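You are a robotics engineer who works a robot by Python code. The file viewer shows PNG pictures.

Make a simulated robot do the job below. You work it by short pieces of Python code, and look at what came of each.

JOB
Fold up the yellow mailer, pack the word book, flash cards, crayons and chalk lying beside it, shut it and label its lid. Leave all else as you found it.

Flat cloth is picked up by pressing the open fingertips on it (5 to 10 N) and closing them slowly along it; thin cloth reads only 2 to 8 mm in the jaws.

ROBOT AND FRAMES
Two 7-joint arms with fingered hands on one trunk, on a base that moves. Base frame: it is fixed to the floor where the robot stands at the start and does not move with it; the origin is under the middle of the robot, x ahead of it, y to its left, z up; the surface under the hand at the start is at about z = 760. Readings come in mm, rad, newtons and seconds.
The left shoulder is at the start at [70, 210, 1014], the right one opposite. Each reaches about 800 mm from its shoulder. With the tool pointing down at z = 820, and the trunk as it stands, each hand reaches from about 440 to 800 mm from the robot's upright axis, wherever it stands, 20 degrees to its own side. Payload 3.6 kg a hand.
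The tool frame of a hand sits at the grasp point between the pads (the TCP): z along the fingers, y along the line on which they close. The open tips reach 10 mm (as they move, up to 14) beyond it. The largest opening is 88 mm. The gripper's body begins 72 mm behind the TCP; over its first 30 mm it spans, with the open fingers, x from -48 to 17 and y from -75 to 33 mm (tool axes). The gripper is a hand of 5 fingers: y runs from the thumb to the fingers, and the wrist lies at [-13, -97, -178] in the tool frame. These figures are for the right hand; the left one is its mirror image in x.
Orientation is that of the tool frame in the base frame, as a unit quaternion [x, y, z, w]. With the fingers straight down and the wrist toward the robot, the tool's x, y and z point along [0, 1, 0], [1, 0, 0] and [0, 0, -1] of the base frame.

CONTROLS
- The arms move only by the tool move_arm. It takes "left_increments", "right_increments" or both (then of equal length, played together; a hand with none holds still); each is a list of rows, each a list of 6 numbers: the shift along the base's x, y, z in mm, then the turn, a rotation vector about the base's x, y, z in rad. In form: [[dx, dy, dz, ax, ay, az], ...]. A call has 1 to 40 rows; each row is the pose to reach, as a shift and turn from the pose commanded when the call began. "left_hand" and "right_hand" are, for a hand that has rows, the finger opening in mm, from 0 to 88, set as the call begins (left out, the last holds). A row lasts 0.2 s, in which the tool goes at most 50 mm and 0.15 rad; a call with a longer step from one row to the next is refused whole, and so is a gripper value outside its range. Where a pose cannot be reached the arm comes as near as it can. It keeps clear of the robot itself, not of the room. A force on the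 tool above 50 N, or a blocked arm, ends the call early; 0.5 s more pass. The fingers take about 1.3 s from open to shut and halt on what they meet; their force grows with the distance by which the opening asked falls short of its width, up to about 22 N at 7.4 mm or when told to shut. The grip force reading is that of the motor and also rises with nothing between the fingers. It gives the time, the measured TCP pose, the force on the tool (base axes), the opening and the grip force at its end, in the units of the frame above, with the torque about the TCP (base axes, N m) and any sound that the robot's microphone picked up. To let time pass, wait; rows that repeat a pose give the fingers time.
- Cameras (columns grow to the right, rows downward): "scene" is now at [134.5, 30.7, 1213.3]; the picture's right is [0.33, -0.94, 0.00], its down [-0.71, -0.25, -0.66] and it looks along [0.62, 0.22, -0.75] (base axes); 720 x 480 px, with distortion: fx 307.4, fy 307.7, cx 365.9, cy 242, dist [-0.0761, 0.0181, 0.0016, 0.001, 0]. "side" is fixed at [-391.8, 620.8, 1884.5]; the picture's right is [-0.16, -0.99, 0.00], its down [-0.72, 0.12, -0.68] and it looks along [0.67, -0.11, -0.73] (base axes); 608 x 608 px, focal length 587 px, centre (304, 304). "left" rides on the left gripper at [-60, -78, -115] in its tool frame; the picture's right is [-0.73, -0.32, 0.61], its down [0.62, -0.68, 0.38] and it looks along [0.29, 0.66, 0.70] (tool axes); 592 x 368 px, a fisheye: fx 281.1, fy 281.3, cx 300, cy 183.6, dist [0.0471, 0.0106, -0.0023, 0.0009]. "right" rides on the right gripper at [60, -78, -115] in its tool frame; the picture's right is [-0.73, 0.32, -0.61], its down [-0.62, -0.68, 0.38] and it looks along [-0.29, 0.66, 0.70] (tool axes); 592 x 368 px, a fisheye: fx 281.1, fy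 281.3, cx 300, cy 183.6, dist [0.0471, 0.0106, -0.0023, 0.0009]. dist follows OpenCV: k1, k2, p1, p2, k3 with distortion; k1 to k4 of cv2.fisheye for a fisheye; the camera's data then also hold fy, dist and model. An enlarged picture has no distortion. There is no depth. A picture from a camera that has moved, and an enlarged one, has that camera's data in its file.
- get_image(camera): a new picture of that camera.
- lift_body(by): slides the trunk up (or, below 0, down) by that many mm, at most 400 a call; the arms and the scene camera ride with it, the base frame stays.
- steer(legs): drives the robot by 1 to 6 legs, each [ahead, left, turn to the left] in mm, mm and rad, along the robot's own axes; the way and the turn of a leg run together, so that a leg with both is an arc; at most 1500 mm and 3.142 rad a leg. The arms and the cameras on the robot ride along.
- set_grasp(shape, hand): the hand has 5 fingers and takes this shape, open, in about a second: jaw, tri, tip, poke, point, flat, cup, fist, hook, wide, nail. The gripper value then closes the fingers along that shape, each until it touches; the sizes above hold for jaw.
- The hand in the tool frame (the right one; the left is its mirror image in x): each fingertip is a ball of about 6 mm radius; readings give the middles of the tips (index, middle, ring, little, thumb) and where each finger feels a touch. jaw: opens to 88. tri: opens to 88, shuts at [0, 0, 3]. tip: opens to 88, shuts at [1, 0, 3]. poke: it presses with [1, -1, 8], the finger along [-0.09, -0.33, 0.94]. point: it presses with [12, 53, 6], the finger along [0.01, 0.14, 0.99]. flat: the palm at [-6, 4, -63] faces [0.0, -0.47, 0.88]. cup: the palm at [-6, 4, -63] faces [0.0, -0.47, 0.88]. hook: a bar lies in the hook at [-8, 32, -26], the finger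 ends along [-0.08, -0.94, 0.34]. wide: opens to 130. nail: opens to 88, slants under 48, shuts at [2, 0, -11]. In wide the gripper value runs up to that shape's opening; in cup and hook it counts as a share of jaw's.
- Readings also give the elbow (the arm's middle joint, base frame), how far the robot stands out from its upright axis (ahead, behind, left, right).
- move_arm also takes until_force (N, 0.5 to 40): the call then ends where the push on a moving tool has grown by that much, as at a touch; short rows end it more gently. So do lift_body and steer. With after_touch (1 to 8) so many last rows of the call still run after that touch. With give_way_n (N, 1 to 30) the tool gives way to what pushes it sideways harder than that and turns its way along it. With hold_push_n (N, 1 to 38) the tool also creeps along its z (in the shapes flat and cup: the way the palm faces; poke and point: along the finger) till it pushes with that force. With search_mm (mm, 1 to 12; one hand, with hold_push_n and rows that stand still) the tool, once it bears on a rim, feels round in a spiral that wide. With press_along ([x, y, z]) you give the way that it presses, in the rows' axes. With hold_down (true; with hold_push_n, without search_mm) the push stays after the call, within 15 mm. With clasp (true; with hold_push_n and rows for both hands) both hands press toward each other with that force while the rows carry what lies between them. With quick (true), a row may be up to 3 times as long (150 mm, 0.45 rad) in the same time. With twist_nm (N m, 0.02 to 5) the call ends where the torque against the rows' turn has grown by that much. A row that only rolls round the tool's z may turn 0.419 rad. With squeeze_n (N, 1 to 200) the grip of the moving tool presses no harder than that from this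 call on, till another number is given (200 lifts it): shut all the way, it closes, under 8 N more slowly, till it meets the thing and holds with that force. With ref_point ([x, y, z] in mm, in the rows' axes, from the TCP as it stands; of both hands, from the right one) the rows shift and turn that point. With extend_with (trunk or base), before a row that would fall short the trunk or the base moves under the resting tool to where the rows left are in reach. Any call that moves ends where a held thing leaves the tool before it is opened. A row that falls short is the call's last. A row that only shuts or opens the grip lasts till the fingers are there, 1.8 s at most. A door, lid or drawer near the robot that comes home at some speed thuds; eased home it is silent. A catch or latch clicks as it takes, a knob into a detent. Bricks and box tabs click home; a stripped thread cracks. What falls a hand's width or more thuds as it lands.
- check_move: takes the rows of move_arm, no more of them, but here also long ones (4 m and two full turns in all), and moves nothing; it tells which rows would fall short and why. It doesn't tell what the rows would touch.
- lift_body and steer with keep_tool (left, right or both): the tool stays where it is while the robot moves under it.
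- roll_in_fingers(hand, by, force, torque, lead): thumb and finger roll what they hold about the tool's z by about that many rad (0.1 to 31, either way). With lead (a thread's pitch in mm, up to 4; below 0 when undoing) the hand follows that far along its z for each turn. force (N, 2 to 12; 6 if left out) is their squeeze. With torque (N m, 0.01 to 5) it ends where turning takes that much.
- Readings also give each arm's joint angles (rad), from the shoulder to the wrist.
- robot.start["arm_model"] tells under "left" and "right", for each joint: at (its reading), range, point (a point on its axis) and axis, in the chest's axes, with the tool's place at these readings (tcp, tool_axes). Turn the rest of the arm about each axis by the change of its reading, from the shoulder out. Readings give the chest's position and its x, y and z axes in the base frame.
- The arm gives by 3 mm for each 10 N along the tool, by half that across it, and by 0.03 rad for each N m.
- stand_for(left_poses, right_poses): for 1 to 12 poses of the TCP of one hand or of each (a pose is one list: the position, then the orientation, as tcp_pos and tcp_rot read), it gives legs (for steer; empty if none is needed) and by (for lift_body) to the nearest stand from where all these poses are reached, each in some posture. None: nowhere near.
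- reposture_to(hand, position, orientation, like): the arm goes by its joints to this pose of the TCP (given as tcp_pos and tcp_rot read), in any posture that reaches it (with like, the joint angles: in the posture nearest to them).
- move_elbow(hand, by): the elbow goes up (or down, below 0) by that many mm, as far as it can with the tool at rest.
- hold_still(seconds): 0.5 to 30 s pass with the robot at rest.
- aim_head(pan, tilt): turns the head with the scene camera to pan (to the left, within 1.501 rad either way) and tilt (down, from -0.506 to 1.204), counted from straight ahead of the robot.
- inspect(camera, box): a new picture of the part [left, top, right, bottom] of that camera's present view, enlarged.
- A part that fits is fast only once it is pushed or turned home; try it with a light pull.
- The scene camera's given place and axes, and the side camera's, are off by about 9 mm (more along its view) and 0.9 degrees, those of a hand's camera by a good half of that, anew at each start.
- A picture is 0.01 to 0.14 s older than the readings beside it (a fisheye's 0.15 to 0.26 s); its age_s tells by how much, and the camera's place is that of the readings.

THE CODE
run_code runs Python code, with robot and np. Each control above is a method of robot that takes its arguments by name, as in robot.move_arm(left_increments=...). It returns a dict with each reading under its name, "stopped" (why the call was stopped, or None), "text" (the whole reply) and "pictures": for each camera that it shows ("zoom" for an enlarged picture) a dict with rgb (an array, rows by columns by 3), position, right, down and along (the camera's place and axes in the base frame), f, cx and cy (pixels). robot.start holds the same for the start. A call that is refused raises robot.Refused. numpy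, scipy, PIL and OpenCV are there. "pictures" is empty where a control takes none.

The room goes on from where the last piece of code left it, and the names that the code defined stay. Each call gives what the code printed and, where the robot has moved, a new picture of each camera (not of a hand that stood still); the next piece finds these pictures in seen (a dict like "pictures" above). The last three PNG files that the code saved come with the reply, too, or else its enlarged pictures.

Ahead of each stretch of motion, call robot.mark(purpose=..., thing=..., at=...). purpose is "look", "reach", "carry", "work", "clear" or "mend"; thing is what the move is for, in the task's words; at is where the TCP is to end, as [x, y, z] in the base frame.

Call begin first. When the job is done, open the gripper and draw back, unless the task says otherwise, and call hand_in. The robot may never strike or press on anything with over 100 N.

Request:
begin()

```text
The code runs in /workdir/runs/start0.
clock: 0.0
left_tcp_pos: [373.5, 429.8, 897.3]
left_tcp_rot: [0.707, 0.707, -0.001, -0.001]
left_force: [0.1, -0.6, -0.4]
left_ft_torque: [0.04, 0.01, -0.04]
left_finger_gap: 87.7
left_grip_force: 0.1
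left_shape: jaw
left_fingertips: [[-5.4, 49.2, 2.0], [9.0, 50.0, 2.7], [23.2, 49.7, 0.0], [35.4, 48.4, -16.6], [0.1, -50.4, 0.4]]
left_joint angles: [-0.784, 1.21, 1.197, 2.238, 1.381, -1.414, 0.332]
left_elbow: [17.4, 507.4, 946.3]
right_tcp_pos: [556.0, 16.5, 964.4]
right_tcp_rot: [0.707, 0.707, -0.001, 0.001]
right_force: [-0.1, 0.3, -0.1]
right_ft_torque: [0.04, 0.0, 0.02]
right_finger_gap: 87.4
right_grip_force: 0.0
right_shape: jaw
right_fingertips: [[5.0, 48.8, 2.3], [-8.8, 49.6, 3.6], [-23.4, 50.4, 0.6], [-36.1, 47.5, -16.0], [-0.2, -49.7, 1.4]]
right_joint angles: [1.967, 0.291, -1.667, 1.597, -1.82, 1.412, -1.805]
right_elbow: [347.9, -270.7, 1128.3]
trunk travel left (down, up): [-550.0, 390.0]
robot x, y, heading: [0.2, -1.6, -0.001]
stands out: [620.0, 267.0, 573.0, 330.0]
chest position: [1.6, 1.4, 1013.9]
chest axes: [[1.0, 0.0, -0.0021], [0.0, 1.0, -0.0015], [0.0021, 0.0015, 1.0]]
head pan, tilt: [0.339, 0.845]
at 0 s; pictures: scene, right, left, side
```

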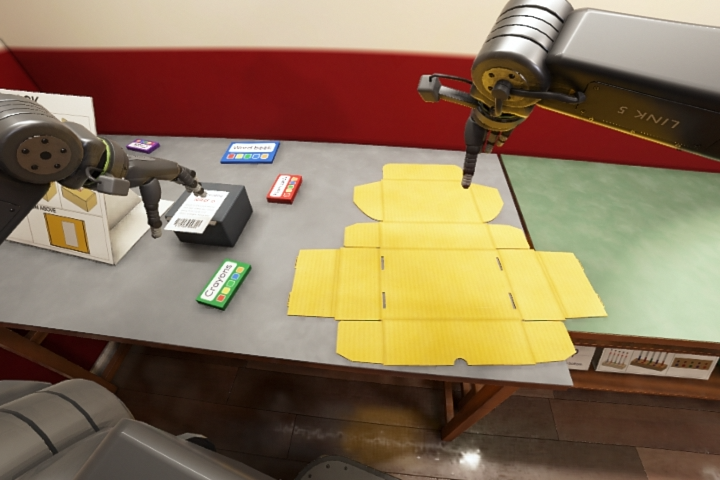

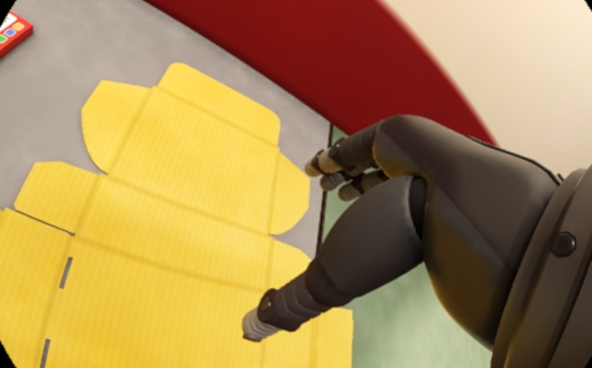

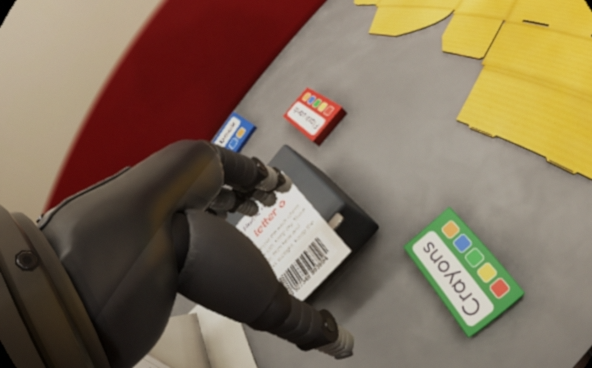

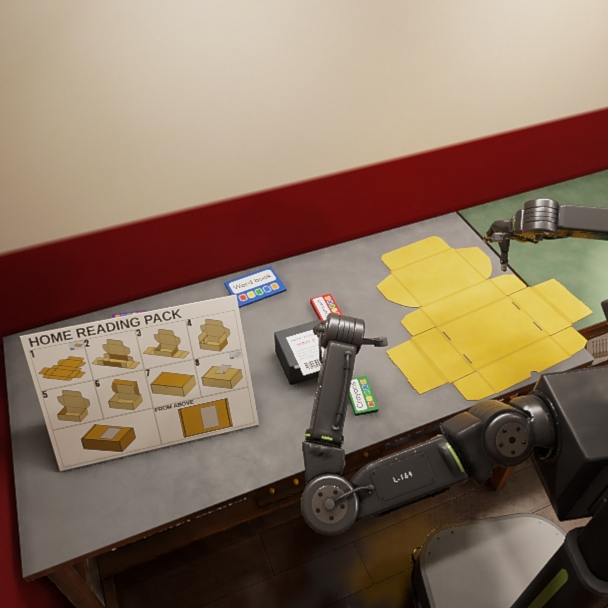

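```python
import numpy as np, cv2, json
from PIL import Image
print(robot.start.keys())
print(json.dumps(robot.start["arm_model"], default=lambda o: o.tolist() if hasattr(o,'tolist') else str(o)))
for k,v in robot.start['pictures'].items():
    print(k, {a:(b if a!='rgb' else b.shape) for a,b in v.items()})
r=robot.inspect(camera='side', box=[15,290,265,480])
Image.fromarray(r['pictures']['zoom']['rgb']).save('poster.png')
print(r['text'], r['pictures']['zoom']['rgb'].shape)
```

```text
dict_keys(['stopped', 'text', 'clock', 'left_tcp_pos', 'left_tcp_rot', 'left_force', 'left_ft_torque', 'left_finger_gap', 'left_grip_force', 'left_shape', 'left_fingertips', 'left_joint angles', 'left_elbow', 'right_tcp_pos', 'right_tcp_rot', 'right_force', 'right_ft_torque', 'right_finger_gap', 'right_grip_force', 'right_shape', 'right_fingertips', 'right_joint angles', 'right_elbow', 'trunk travel left (down, up)', 'robot x, y, heading', 'stands out', 'chest position', 'chest axes', 'head pan, tilt', 'pictures', 'arm_model'])
{"left": {"at": [-0.78365, 1.20986, 1.19764, 2.23821, 1.38073, -1.41319, 0.33074], "range": [[-1.15192, 2.96706], [-0.40143, 2.56563], [-2.56563, 2.56563], [0.03491, 2.51327], [-2.86234, 2.86234], [-1.41372, 1.41372], [-3.00197, 3.00197]], "point": [[67.8, 140.8, 0.5], [67.8, 208.8, 0.6], [45.0, 294.9, -22.3], [17.0, 505.4, -65.3], [105.2, 502.8, -23.6], [271.3, 439.1, 63.3], [304.6, 439.2, 19.5]], "axis": [[0.0, -1.0, -0.0015], [0.7099, 0.0011, -0.7043], [0.2487, -0.936, 0.2492], [0.4208, -0.1273, -0.8982], [-0.8391, 0.3216, -0.4388], [-0.259, -0.9454, -0.1977], [-0.6042, -0.0012, 0.7968]], "slides": [false, false, false, false, false, false, false], "tcp": [368.8, 426.8, -114.3], "tool_axes": [[0.0002, 1.0, 0.0016], [1.0, -0.0002, 0.003], [0.003, 0.0016, -1.0]]},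 "right": {"at": [1.96611, 0.29164, -1.66714, 1.5968, -1.81985, 1.41127, -1.80519], "range": [[-1.15192, 2.96706], [-0.40143, 2.56563], [-2.56563, 2.56563], [0.03491, 2.51327], [-2.86234, 2.86234], [-1.41372, 1.41372], [-3.00197, 3.00197]], "point": [[67.8, -143.9, 0.1], [67.8, -211.8, 0.0], [149.1, -238.3, 34.0], [347.5, -272.5, 114.2], [399.4, -190.6, 126.3], [454.4, -0.4, 129.1], [487.7, -0.3, 85.3]], "axis": [[0.0, -1.0, -0.0015], [0.3871, 0.0014, -0.9221], [0.8831, -0.2881, 0.3703], [-0.3598, 0.0907, 0.9286], [0.2781, 0.9604, 0.0139], [-0.7745, 0.2328, -0.5882], [0.6052, 0.0018, -0.7961]], "slides": [false, false, false, false, false, false, false], "tcp": [552.1, 12.5, -48.3], "tool_axes": [[-0.0006, 1.0, 0.0017], [1.0, 0.0006, 0.0042], [0.0042, 0.0018, -1.0]]}}
scene {'position': array([ 134.5,   30.7, 1213.3]), 'right': array([ 3.323e-01, -9.432e-01,  7.000e-04]), 'down': array([-0.7068, -0.2495, -0.6619]), 'along': array([ 0.6245,  0.2195, -0.7495]), 'f': 307.4, 'cx': 365.9, 'cy': 242.0, 'fy': 307.7, 'dist': array([-0.0761,  0.0181,  0.0016,  0.001 ,  0.    ]), 'model': 'radial', 'age_s': 0.108, 'rgb': (480, 720, 3)}
right {'position': array([ 477.8,   74.1, 1077.5]), 'right': array([ 0.3227, -0.7245,  0.609 ]), 'down': array([-0.6804, -0.6249, -0.3828]), 'along': array([ 0.6579, -0.2908, -0.6947]), 'f': 281.1, 'cx': 300.0, 'cy': 183.6, 'fy': 281.3, 'dist': array([ 0.0471,  0.0106, -0.0023,  0.0009]), 'model': 'fisheye', 'age_s': 0.25, 'rgb': (368, 592, 3)}
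left {'position': array([ 295.1,  368.6, 1010.3]), 'right': array([-0.3226, -0.7274, -0.6058]), 'down': array([-0.6818,  0.6224, -0.3843]), 'along': array([ 0.6565,  0.2891, -0.6968]), 'f': 281.1, 'cx': 300.0, 'cy': 183.6, 'fy': 281.3, 'dist': array([ 0.0471,  0.0106, -0.0023,  0.0009]), 'model': 'fisheye', 'age_s': 0.201, 'rgb': (368, 592, 3)}
side {'position': array([-391.8,  620.8, 1884.5]), 'right': array([-0.1606, -0.987 ,  0.    ]), 'down': array([-0.7217,  0.1174, -0.6822]), 'along': array([ 0.6734, -0.1095, -0.7312]), 'f': 587.4, 'cx': 304.0, 'cy': 304.0, 'age_s': 0.1, 'rgb': (608, 608, 3)}
2.43 times; it has an f, cx and cy of its own (608, 608, 3)
at 0 s; pictures: poster.png
```

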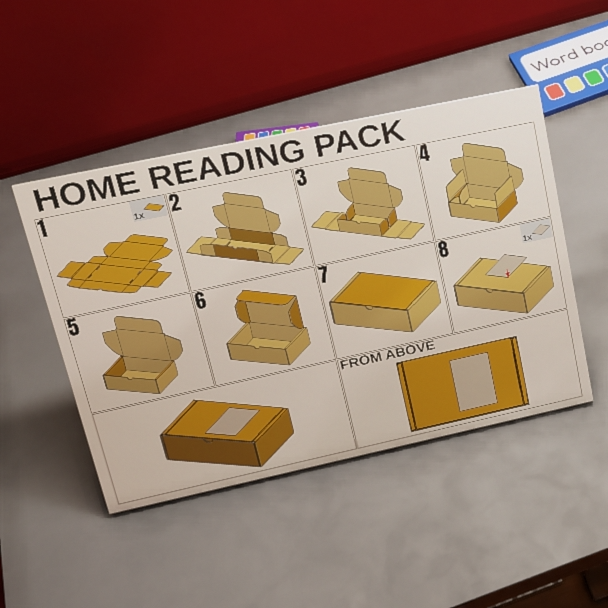

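```python
def zoom(cam, box, name=None):
    r=robot.inspect(camera=cam, box=box)
    p=r['pictures']['zoom']
    if name: Image.fromarray(p['rgb']).save(name)
    return p
a=zoom('side',[28,330,138,440]);b=zoom('side',[135,305,245,415]);c=zoom('side',[140,365,250,475])
Image.fromarray(a['rgb']).resize((1000,1000),Image.LANCZOS).save('a.png')
Image.fromarray(b['rgb']).resize((1000,1000),Image.LANCZOS).save('b.png')
Image.fromarray(c['rgb']).resize((1000,1000),Image.LANCZOS).save('c.png')
print({k:v for k,v in a.items() if k!='rgb'})
```

```text
{'position': array([-391.8,  620.8, 1884.5]), 'right': array([-0.1606, -0.987 ,  0.    ]), 'down': array([-0.7217,  0.1174, -0.6822]), 'along': array([ 0.6734, -0.1095, -0.7312]), 'f': 3246.7, 'cx': 1525.5, 'cy': -143.7, 'age_s': 0.1}
at 0 s; pictures: a.png, b.png, c.png
```

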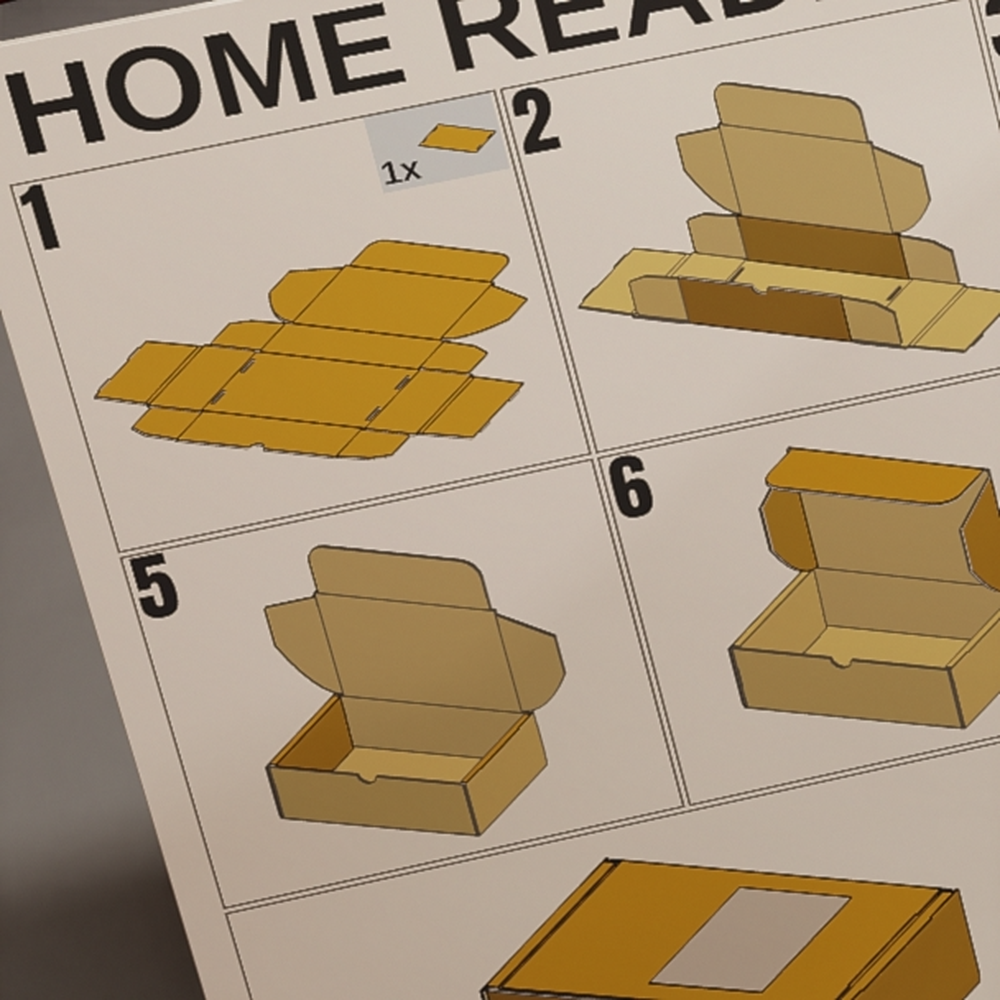

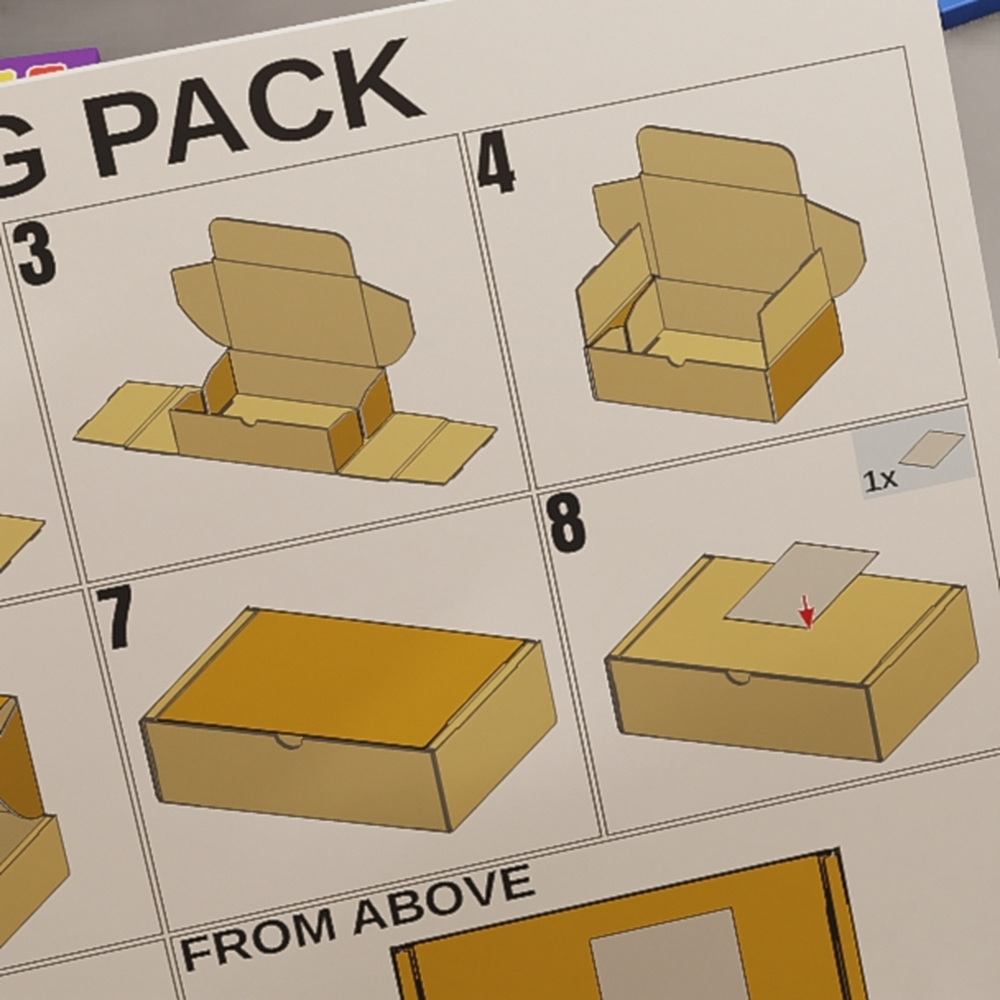

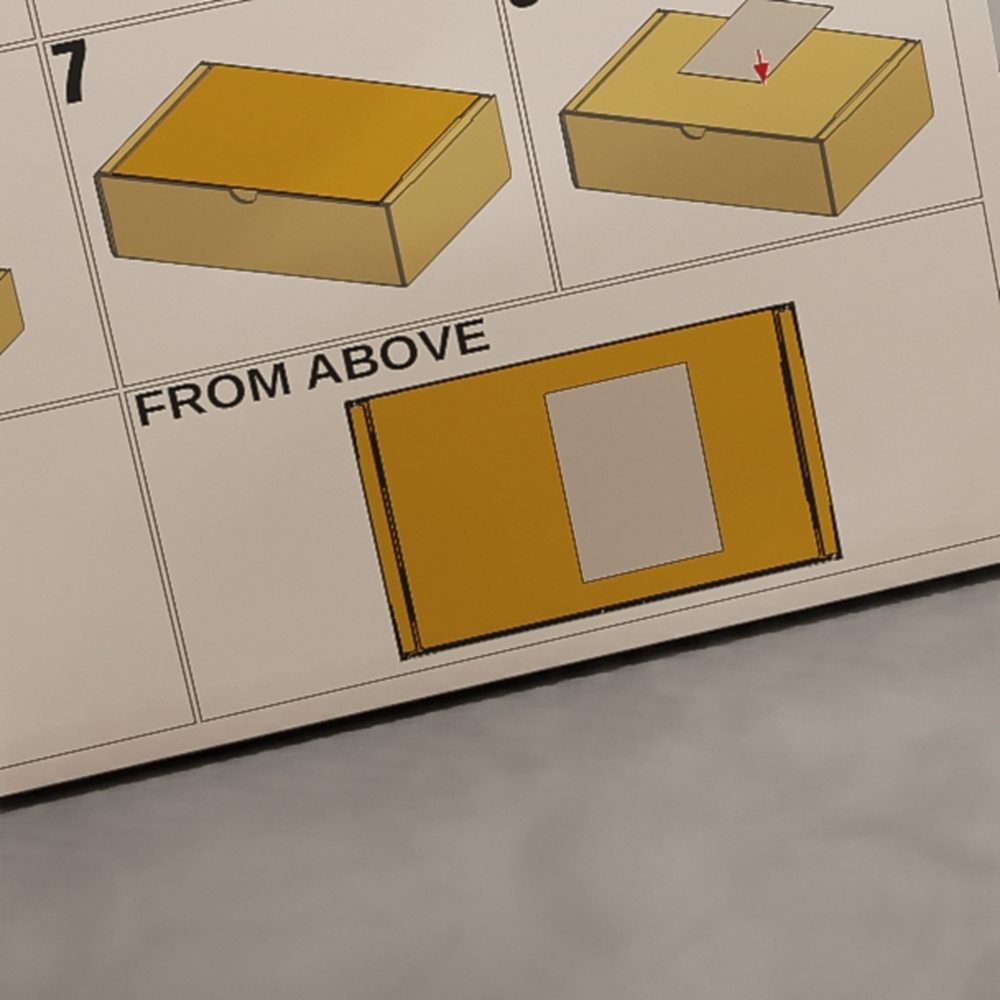

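```python
z1=zoom('scene',[270,140,630,380],'a.png'); print({k:v for k,v in z1.items() if k!='rgb'}, z1['rgb'].shape)
z2=zoom('side',[375,205,605,435],'b.png'); print({k:v for k,v in z2.items() if k!='rgb'}, z2['rgb'].shape)
z3=zoom('scene',[100,120,340,320],'c.png'); print({k:v for k,v in z3.items() if k!='rgb'}, z3['rgb'].shape)
```

```text
{'position': array([ 134.5,   30.7, 1213.3]), 'right': array([ 3.323e-01, -9.432e-01,  7.000e-04]), 'down': array([-0.7068, -0.2495, -0.6619]), 'along': array([ 0.6245,  0.2195, -0.7495]), 'f': 583.6, 'cx': 187.5, 'cy': 205.7, 'age_s': 0.108} (482, 720, 3)
{'position': array([-391.8,  620.8, 1884.5]), 'right': array([-0.1606, -0.987 ,  0.    ]), 'down': array([-0.7217,  0.1174, -0.6822]), 'along': array([ 0.6734, -0.1095, -0.7312]), 'f': 1552.8, 'cx': -187.7, 'cy': 261.7, 'age_s': 0.1} (608, 608, 3)
{'position': array([ 134.5,   30.7, 1213.3]), 'right': array([ 3.323e-01, -9.432e-01,  7.000e-04]), 'down': array([-0.7068, -0.2495, -0.6619]), 'along': array([ 0.6245,  0.2195, -0.7495]), 'f': 697.2, 'cx': 711.4, 'cy': 296.1, 'age_s': 0.108} (482, 720, 3)
at 0 s; pictures: a.png, b.png, c.png
```

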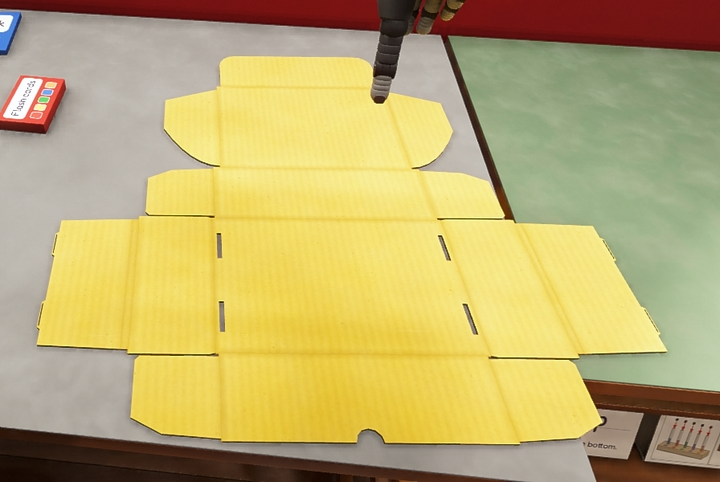

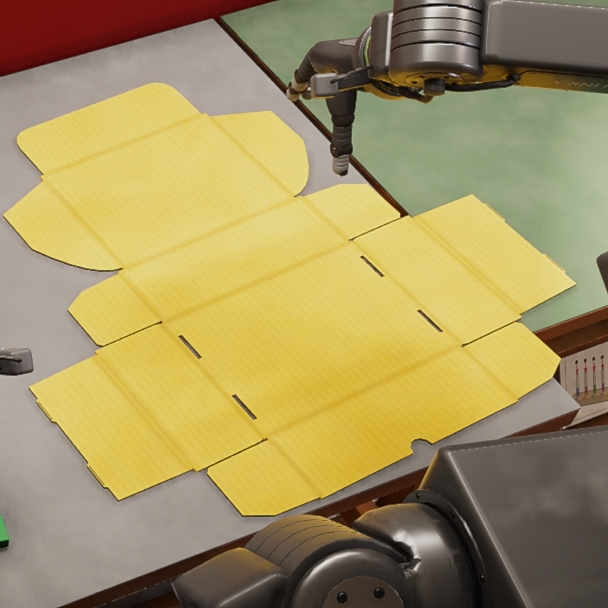

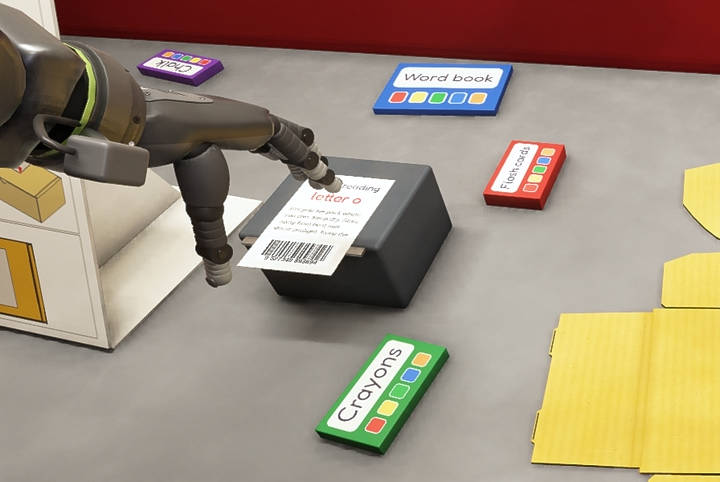

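```python
from scipy.spatial.transform import Rotation as Rot
def project(p, P):
    P=np.atleast_2d(np.asarray(P,float))
    d=P-p['position']
    X=d@p['right'];Y=d@p['down'];Z=d@p['along']
    fy=p.get('fy',p['f']); m=p.get('model')
    if m=='fisheye':
        r=np.hypot(X,Y); th=np.arctan2(r,Z); k=p['dist']
        td=th*(1+k[0]*th**2+k[1]*th**4+k[2]*th**6+k[3]*th**8)
        s=td/np.maximum(r,1e-9); x=X*s;y=Y*s
    else:
        x=X/Z;y=Y/Z
        if m=='radial':
            k1,k2,p1,p2,k3=p['dist']; r2=x*x+y*y
            c=1+k1*r2+k2*r2*r2+k3*r2**3
            x,y=x*c+2*p1*x*y+p2*(r2+2*x*x), y*c+p1*(r2+2*y*y)+2*p2*x*y
    return np.stack([p['f']*x+p['cx'], fy*y+p['cy']],-1)
def ray(p,uv):
    uv=np.asarray(uv,float).reshape(-1,1,2)
    K=np.array([[p['f'],0,p['cx']],[0,p.get('fy',p['f']),p['cy']],[0,0,1]])
    m=p.get('model')
    if m=='fisheye': n=cv2.fisheye.undistortPoints(uv,K,np.array(p['dist']))
    elif m=='radial': n=cv2.undistortPointsIter(uv,K,np.array(p['dist']),None,None,(3,100,1e-9))
    else: n=cv2.undistortPoints(uv,K,None)
    n=n.reshape(-1,2)
    d=n[:,:1]*p['right']+n[:,1:]*p['down']+p['along']
    return d/np.linalg.norm(d,axis=1,keepdims=True)
def onz(p,uv,z):
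    d=ray(p,uv); t=(z-p['position'][2])/d[:,2]
    return p['position']+d*t[:,None]
def tri(obs):
    A=np.zeros((3,3));b=np.zeros(3)
    for p,uv in obs:
        d=ray(p,uv)[0]; M=np.eye(3)-np.outer(d,d); A+=M;b+=M@p['position']
    X=np.linalg.solve(A,b)
    res=[np.linalg.norm(np.cross(X-p['position'],ray(p,uv)[0])) for p,uv in obs]
    return X,res
def ortho(p,z,xr,yr,s=1.5,name=None,grid=50):
    xs=np.arange(xr[1],xr[0],-1/s); ys=np.arange(yr[1],yr[0],-1/s)
    XX,YY=np.meshgrid(xs,ys,indexing='ij')
    uv=project(p,np.stack([XX.ravel(),YY.ravel(),np.full(XX.size,z)],-1)).reshape(XX.shape+(2,)).astype(np.float32)
    im=cv2.remap(p['rgb'],uv[...,0]-0.0,uv[...,1]-0.0,cv2.INTER_CUBIC)
    im=np.ascontiguousarray(im)
    if grid:
        ov=im.copy()
        for x in range(int(np.ceil(xr[0]/grid))*grid,int(xr[1]),grid):
            r=int(round((xr[1]-x)*s)); cv2.line(ov,(0,r),(im.shape[1],r),(0,0,255),1)
        for y in range(int(np.ceil(yr[0]/grid))*grid,int(yr[1]),grid):
            c=int(round((yr[1]-y)*s)); cv2.line(ov,(c,0),(c,im.shape[0]),(0,0,255),1)
        im=cv2.addWeighted(im,0.75,ov,0.25,0)
        for x in range(int(np.ceil(xr[0]/grid))*grid,int(xr[1]),grid):
            r=int(round((xr[1]-x)*s)); cv2.putText(im,str(x),(2,r-2),0,0.4,(0,0,255),1)
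        for y in range(int(np.ceil(yr[0]/grid))*grid,int(yr[1]),grid):
            c=int(round((yr[1]-y)*s)); cv2.putText(im,str(y),(c+2,12),0,0.4,(0,0,255),1)
    if name: Image.fromarray(im).save(name)
    return im
S0=robot.start['pictures']
ortho(z1,762,(230,830),(-330,330),1.6,'a.png');
ortho(z2,762,(230,830),(-330,330),1.6,'b.png');
ortho(S0['right'],762,(230,830),(-330,330),1.6,'c.png');
```

```text
at 0 s; pictures: a.png, b.png, c.png
```

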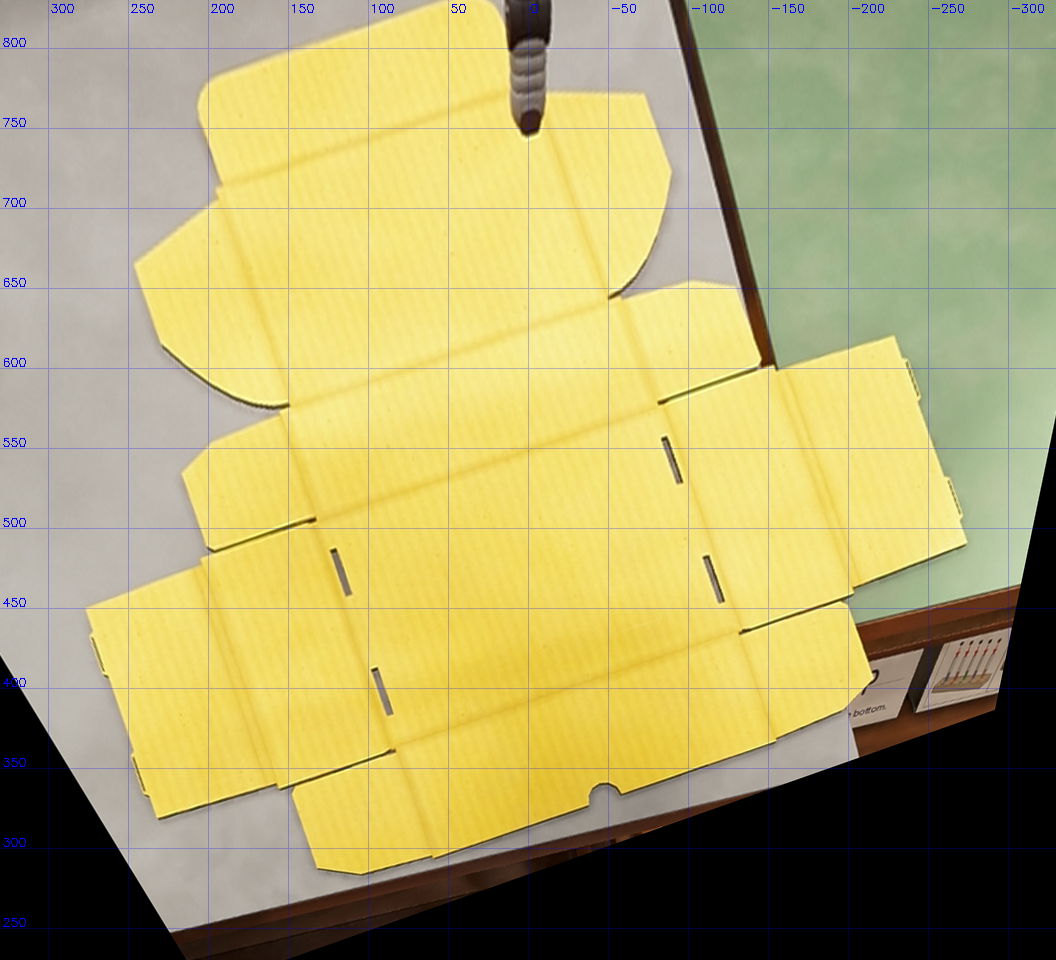

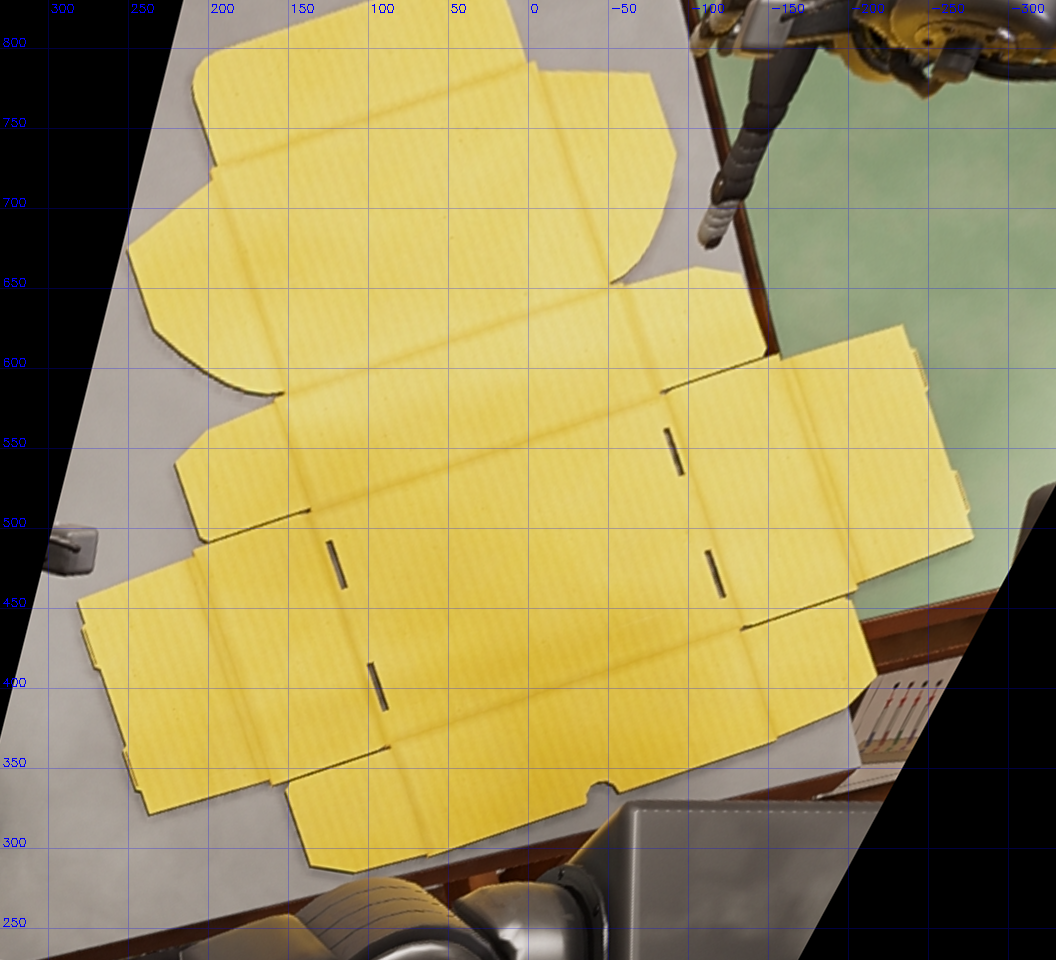

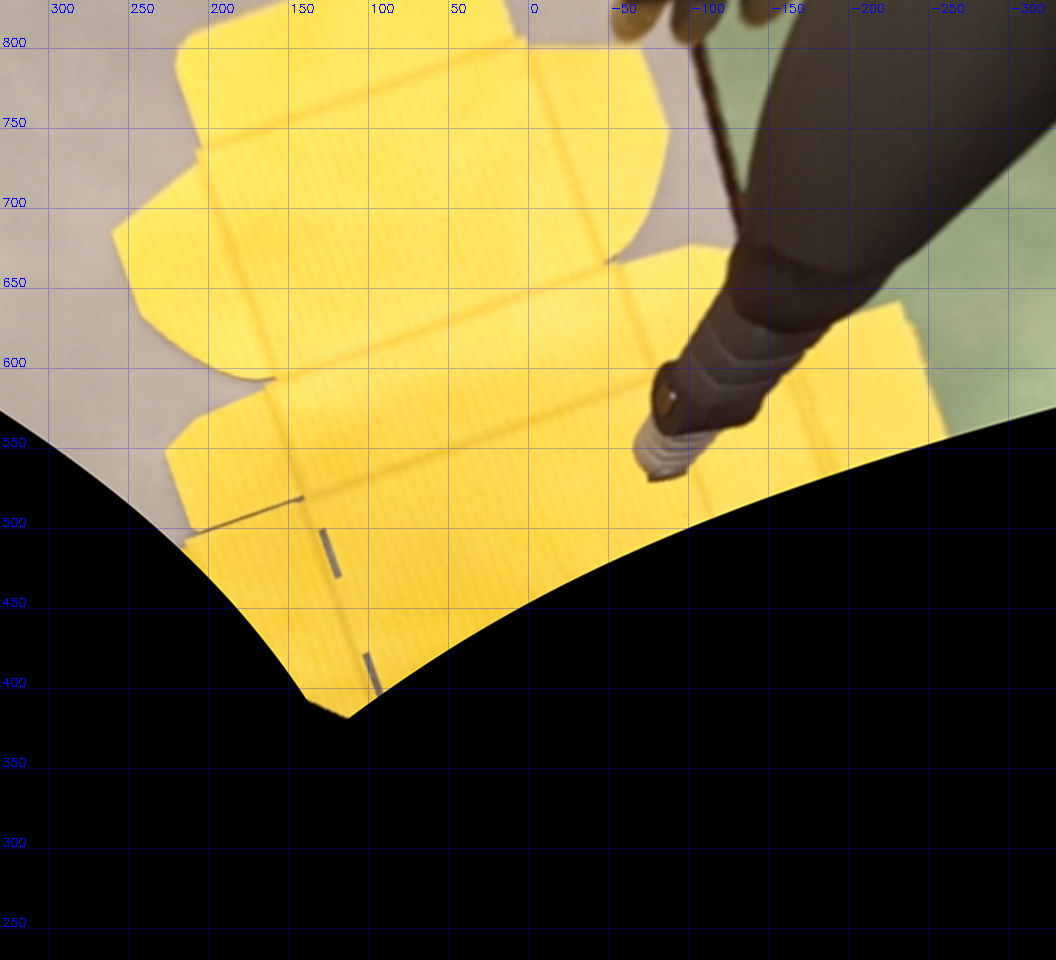

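```python
ortho(S0['scene'],762,(50,1050),(-500,1100),0.8,'a.png',grid=100);
ortho(S0['side'],762,(-50,1050),(-500,1300),0.75,'b.png',grid=100);
p=zoom('left',[190,110,420,330],'c.png')
```

```text
at 0 s; pictures: a.png, b.png, c.png
```

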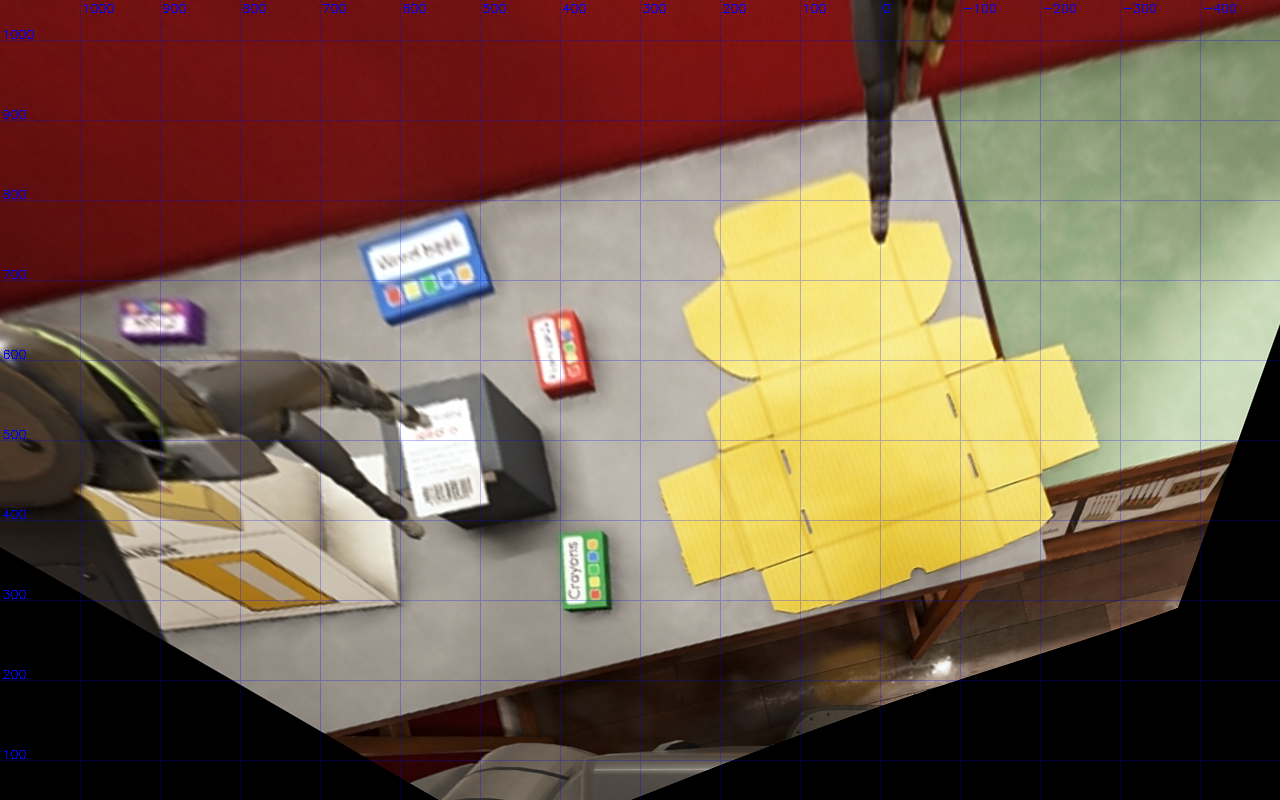

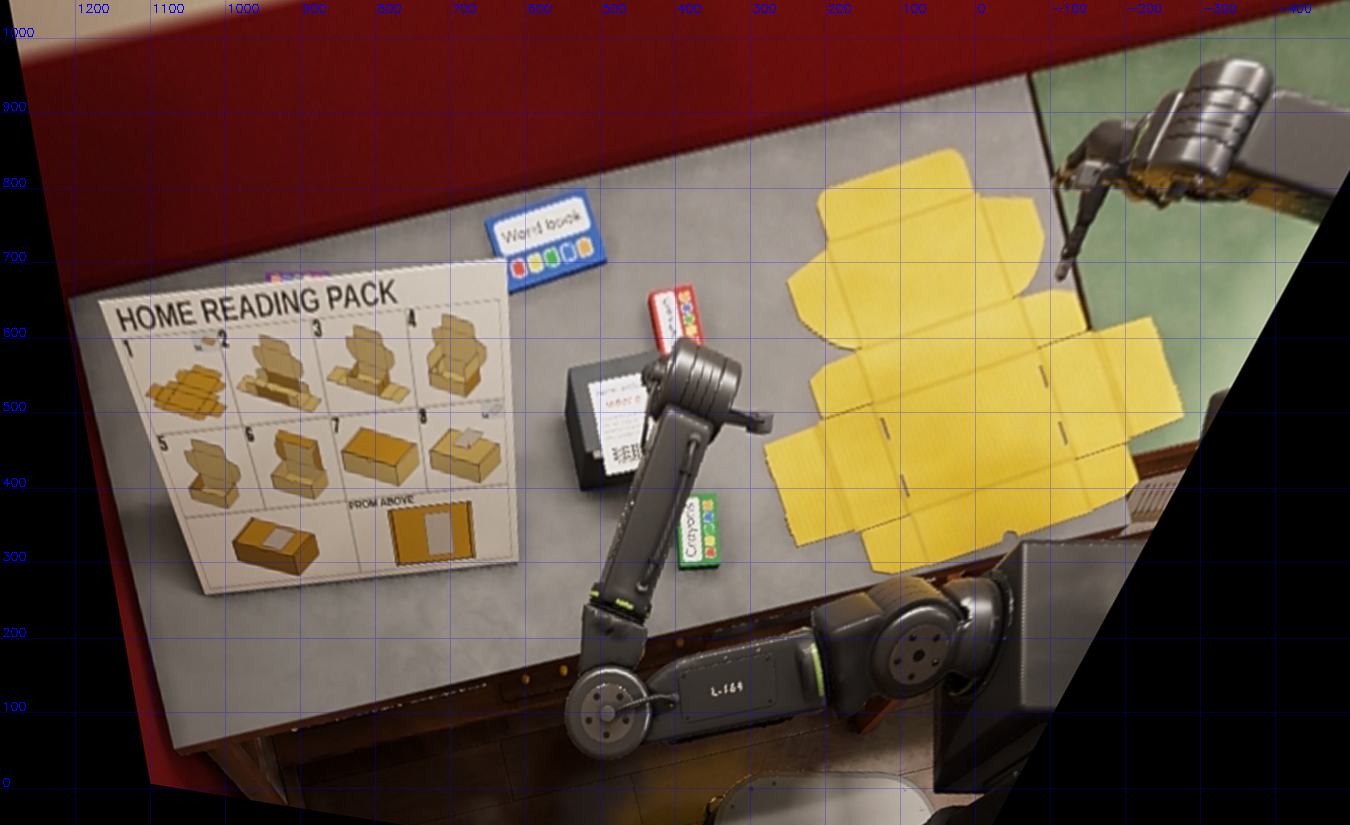

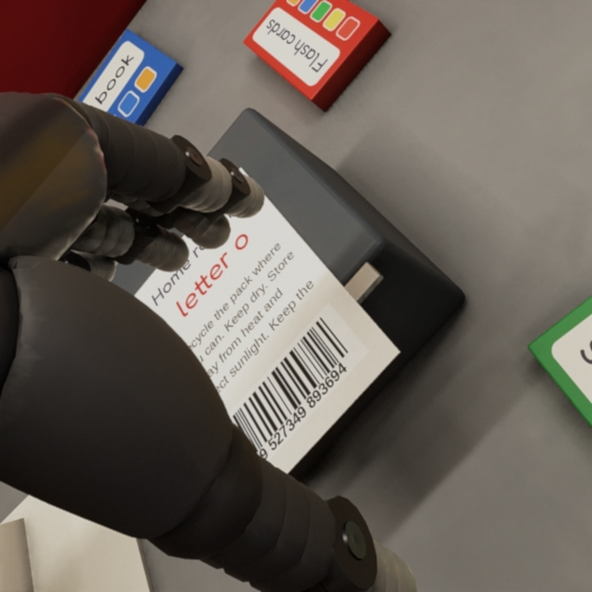

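```python
import time
t0=time.time()
def tiles(cam, box, nx, ny, ov=6):
    l,t,r,b=box; out=[]
    W,H={'scene':(720,480),'side':(608,608),'left':(592,368),'right':(592,368)}[cam]
    for i in range(nx):
        for j in range(ny):
            bb=[l+(r-l)*i/nx-ov,t+(b-t)*j/ny-ov,l+(r-l)*(i+1)/nx+ov,t+(b-t)*(j+1)/ny+ov]
            bb=[int(max(0,bb[0])),int(max(0,bb[1])),int(min(W,bb[2])),int(min(H,bb[3]))]
            out.append(zoom(cam,bb))
    return out
T_scene=tiles('scene',[280,150,615,375],3,3)
T_side=tiles('side',[375,230,600,410],2,2)
T_right=tiles('right',[0,50,360,368],3,3)
T_left=tiles('left',[340,0,592,190],2,2)
print(time.time()-t0)
for T in (T_scene,T_side,T_right,T_left):
    print({k:v for k,v in T[0].items() if k!='rgb'}, T[0]['rgb'].shape)
```

```text
29.92006278038025
{'position': array([ 134.5,   30.7, 1213.3]), 'right': array([ 3.323e-01, -9.432e-01,  7.000e-04]), 'down': array([-0.7068, -0.2495, -0.6619]), 'along': array([ 0.6245,  0.2195, -0.7495]), 'f': 1673.6, 'cx': 529.1, 'cy': 542.2, 'age_s': 0.108} (482, 720, 3)
{'position': array([-391.8,  620.8, 1884.5]), 'right': array([-0.1606, -0.987 ,  0.    ]), 'down': array([-0.7217,  0.1174, -0.6822]), 'along': array([ 0.6734, -0.1095, -0.7312]), 'f': 2880.1, 'cx': -318.7, 'cy': 446.2, 'age_s': 0.1} (608, 608, 3)
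{'position': array([ 477.8,   74.1, 1077.5]), 'right': array([ 0.3227, -0.7245,  0.609 ]), 'down': array([-0.6804, -0.6249, -0.3828]), 'along': array([ 0.6579, -0.2908, -0.6947]), 'f': 546.4, 'cx': 972.4, 'cy': 545.4, 'age_s': 0.25} (592, 592, 3)
{'position': array([ 295.1,  368.6, 1010.3]), 'right': array([-0.3226, -0.7274, -0.6058]), 'down': array([-0.6818,  0.6224, -0.3843]), 'along': array([ 0.6565,  0.2891, -0.6968]), 'f': 883.4, 'cx': -110.3, 'cy': 803.8, 'age_s': 0.201} (592, 592, 3)
at 0 s; pictures: 033_zoom.png, 034_zoom.png, 035_zoom.png
```

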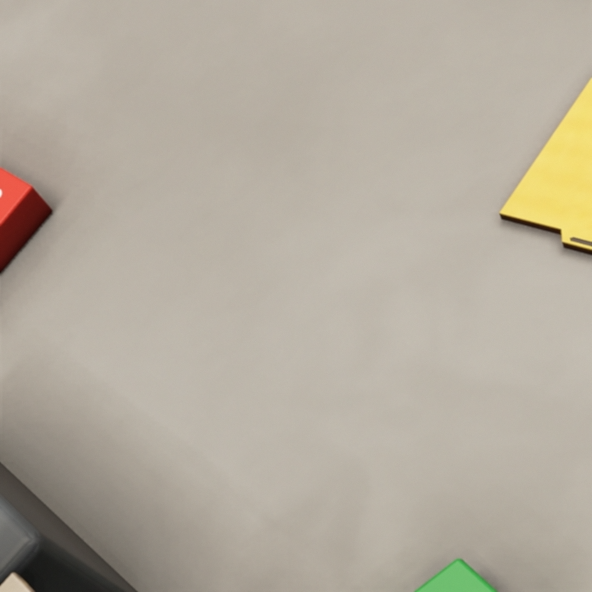

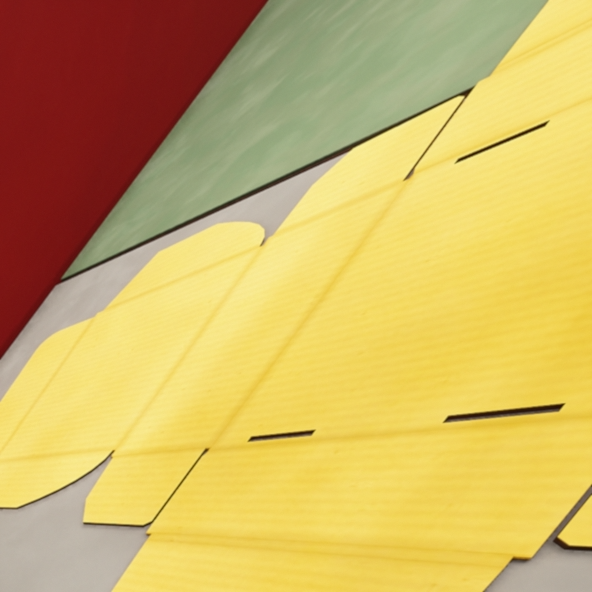

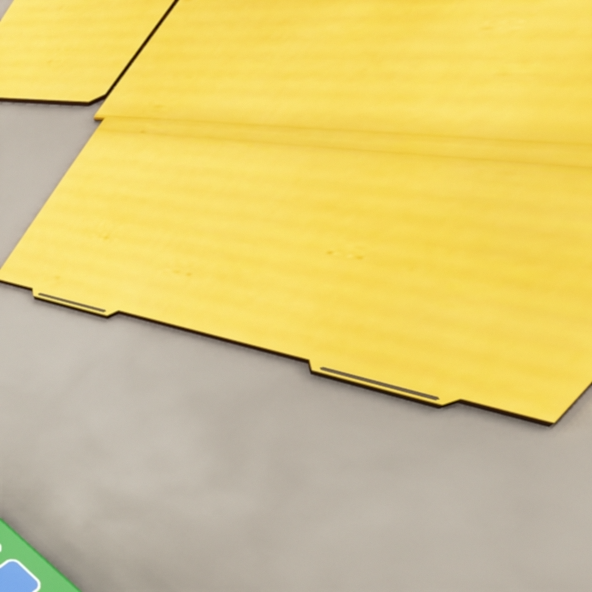

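```python
def plane_img(T,O,eu,ev,ur,vr,s,name=None,grid=20,lab=True):
    # picture: up = +eu, left = +ev
    if isinstance(T,dict): T=[T]
    us=ur[1]-np.arange(int((ur[1]-ur[0])*s))/s; vs=vr[1]-np.arange(int((vr[1]-vr[0])*s))/s
    U,V=np.meshgrid(us,vs,indexing='ij')
    P=np.asarray(O,float)+U.reshape(-1,1)*np.asarray(eu)+V.reshape(-1,1)*np.asarray(ev)
    im=np.zeros(U.shape+(3,),np.uint8); best=np.full(U.shape,0.0)
    for p in T:
        uv=project(p,P).reshape(U.shape+(2,)).astype(np.float32)
        H,W=p['rgb'].shape[:2]
        front=((P-p['position'])@p['along']).reshape(U.shape)>0
        m=np.minimum(np.minimum(uv[...,0],W-1-uv[...,0]),np.minimum(uv[...,1],H-1-uv[...,1]))*front
        w=cv2.remap(np.ascontiguousarray(p['rgb']),uv[...,0]-PIXOFF,uv[...,1]-PIXOFF,cv2.INTER_CUBIC)
        sel=m>best; im[sel]=w[sel]; best[sel]=m[sel]
    if grid:
        ov=im.copy()
        for x in range(int(np.ceil(ur[0]/grid))*grid,int(ur[1]),grid):
            r=int(round((ur[1]-x)*s)); cv2.line(ov,(0,r),(im.shape[1],r),(0,0,255),1)
        for y in range(int(np.ceil(vr[0]/grid))*grid,int(vr[1]),grid):
            c=int(round((vr[1]-y)*s)); cv2.line(ov,(c,0),(c,im.shape[0]),(0,0,255),1)
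        im=cv2.addWeighted(im,0.82,ov,0.18,0)
        for x in range(int(np.ceil(ur[0]/grid))*grid,int(ur[1]),grid):
            r=int(round((ur[1]-x)*s)); cv2.putText(im,str(x),(2,r-2),0,0.38,(0,0,255),1)
        for y in range(int(np.ceil(vr[0]/grid))*grid,int(vr[1]),grid):
            c=int(round((vr[1]-y)*s)); cv2.putText(im,str(y),(c+2,12),0,0.38,(0,0,255),1)
    if name: Image.fromarray(im).save(name)
    return im
PIXOFF=0.5
th=np.radians(18.7); O0=np.array([469.5,0.5,762.]); eu0=np.array([np.cos(th),np.sin(th),0]); ev0=np.array([-np.sin(th),np.cos(th),0])
ur=(-180,400);vr=(-300,300)
I_scene=plane_img(T_scene,O0,eu0,ev0,ur,vr,2,'a.png')
I_side=plane_img(T_side,O0,eu0,ev0,ur,vr,2,'b.png')
I_right=plane_img(T_right,O0,eu0,ev0,ur,vr,2,'c.png')
```

```text
at 0 s; pictures: a.png, b.png, c.png
```

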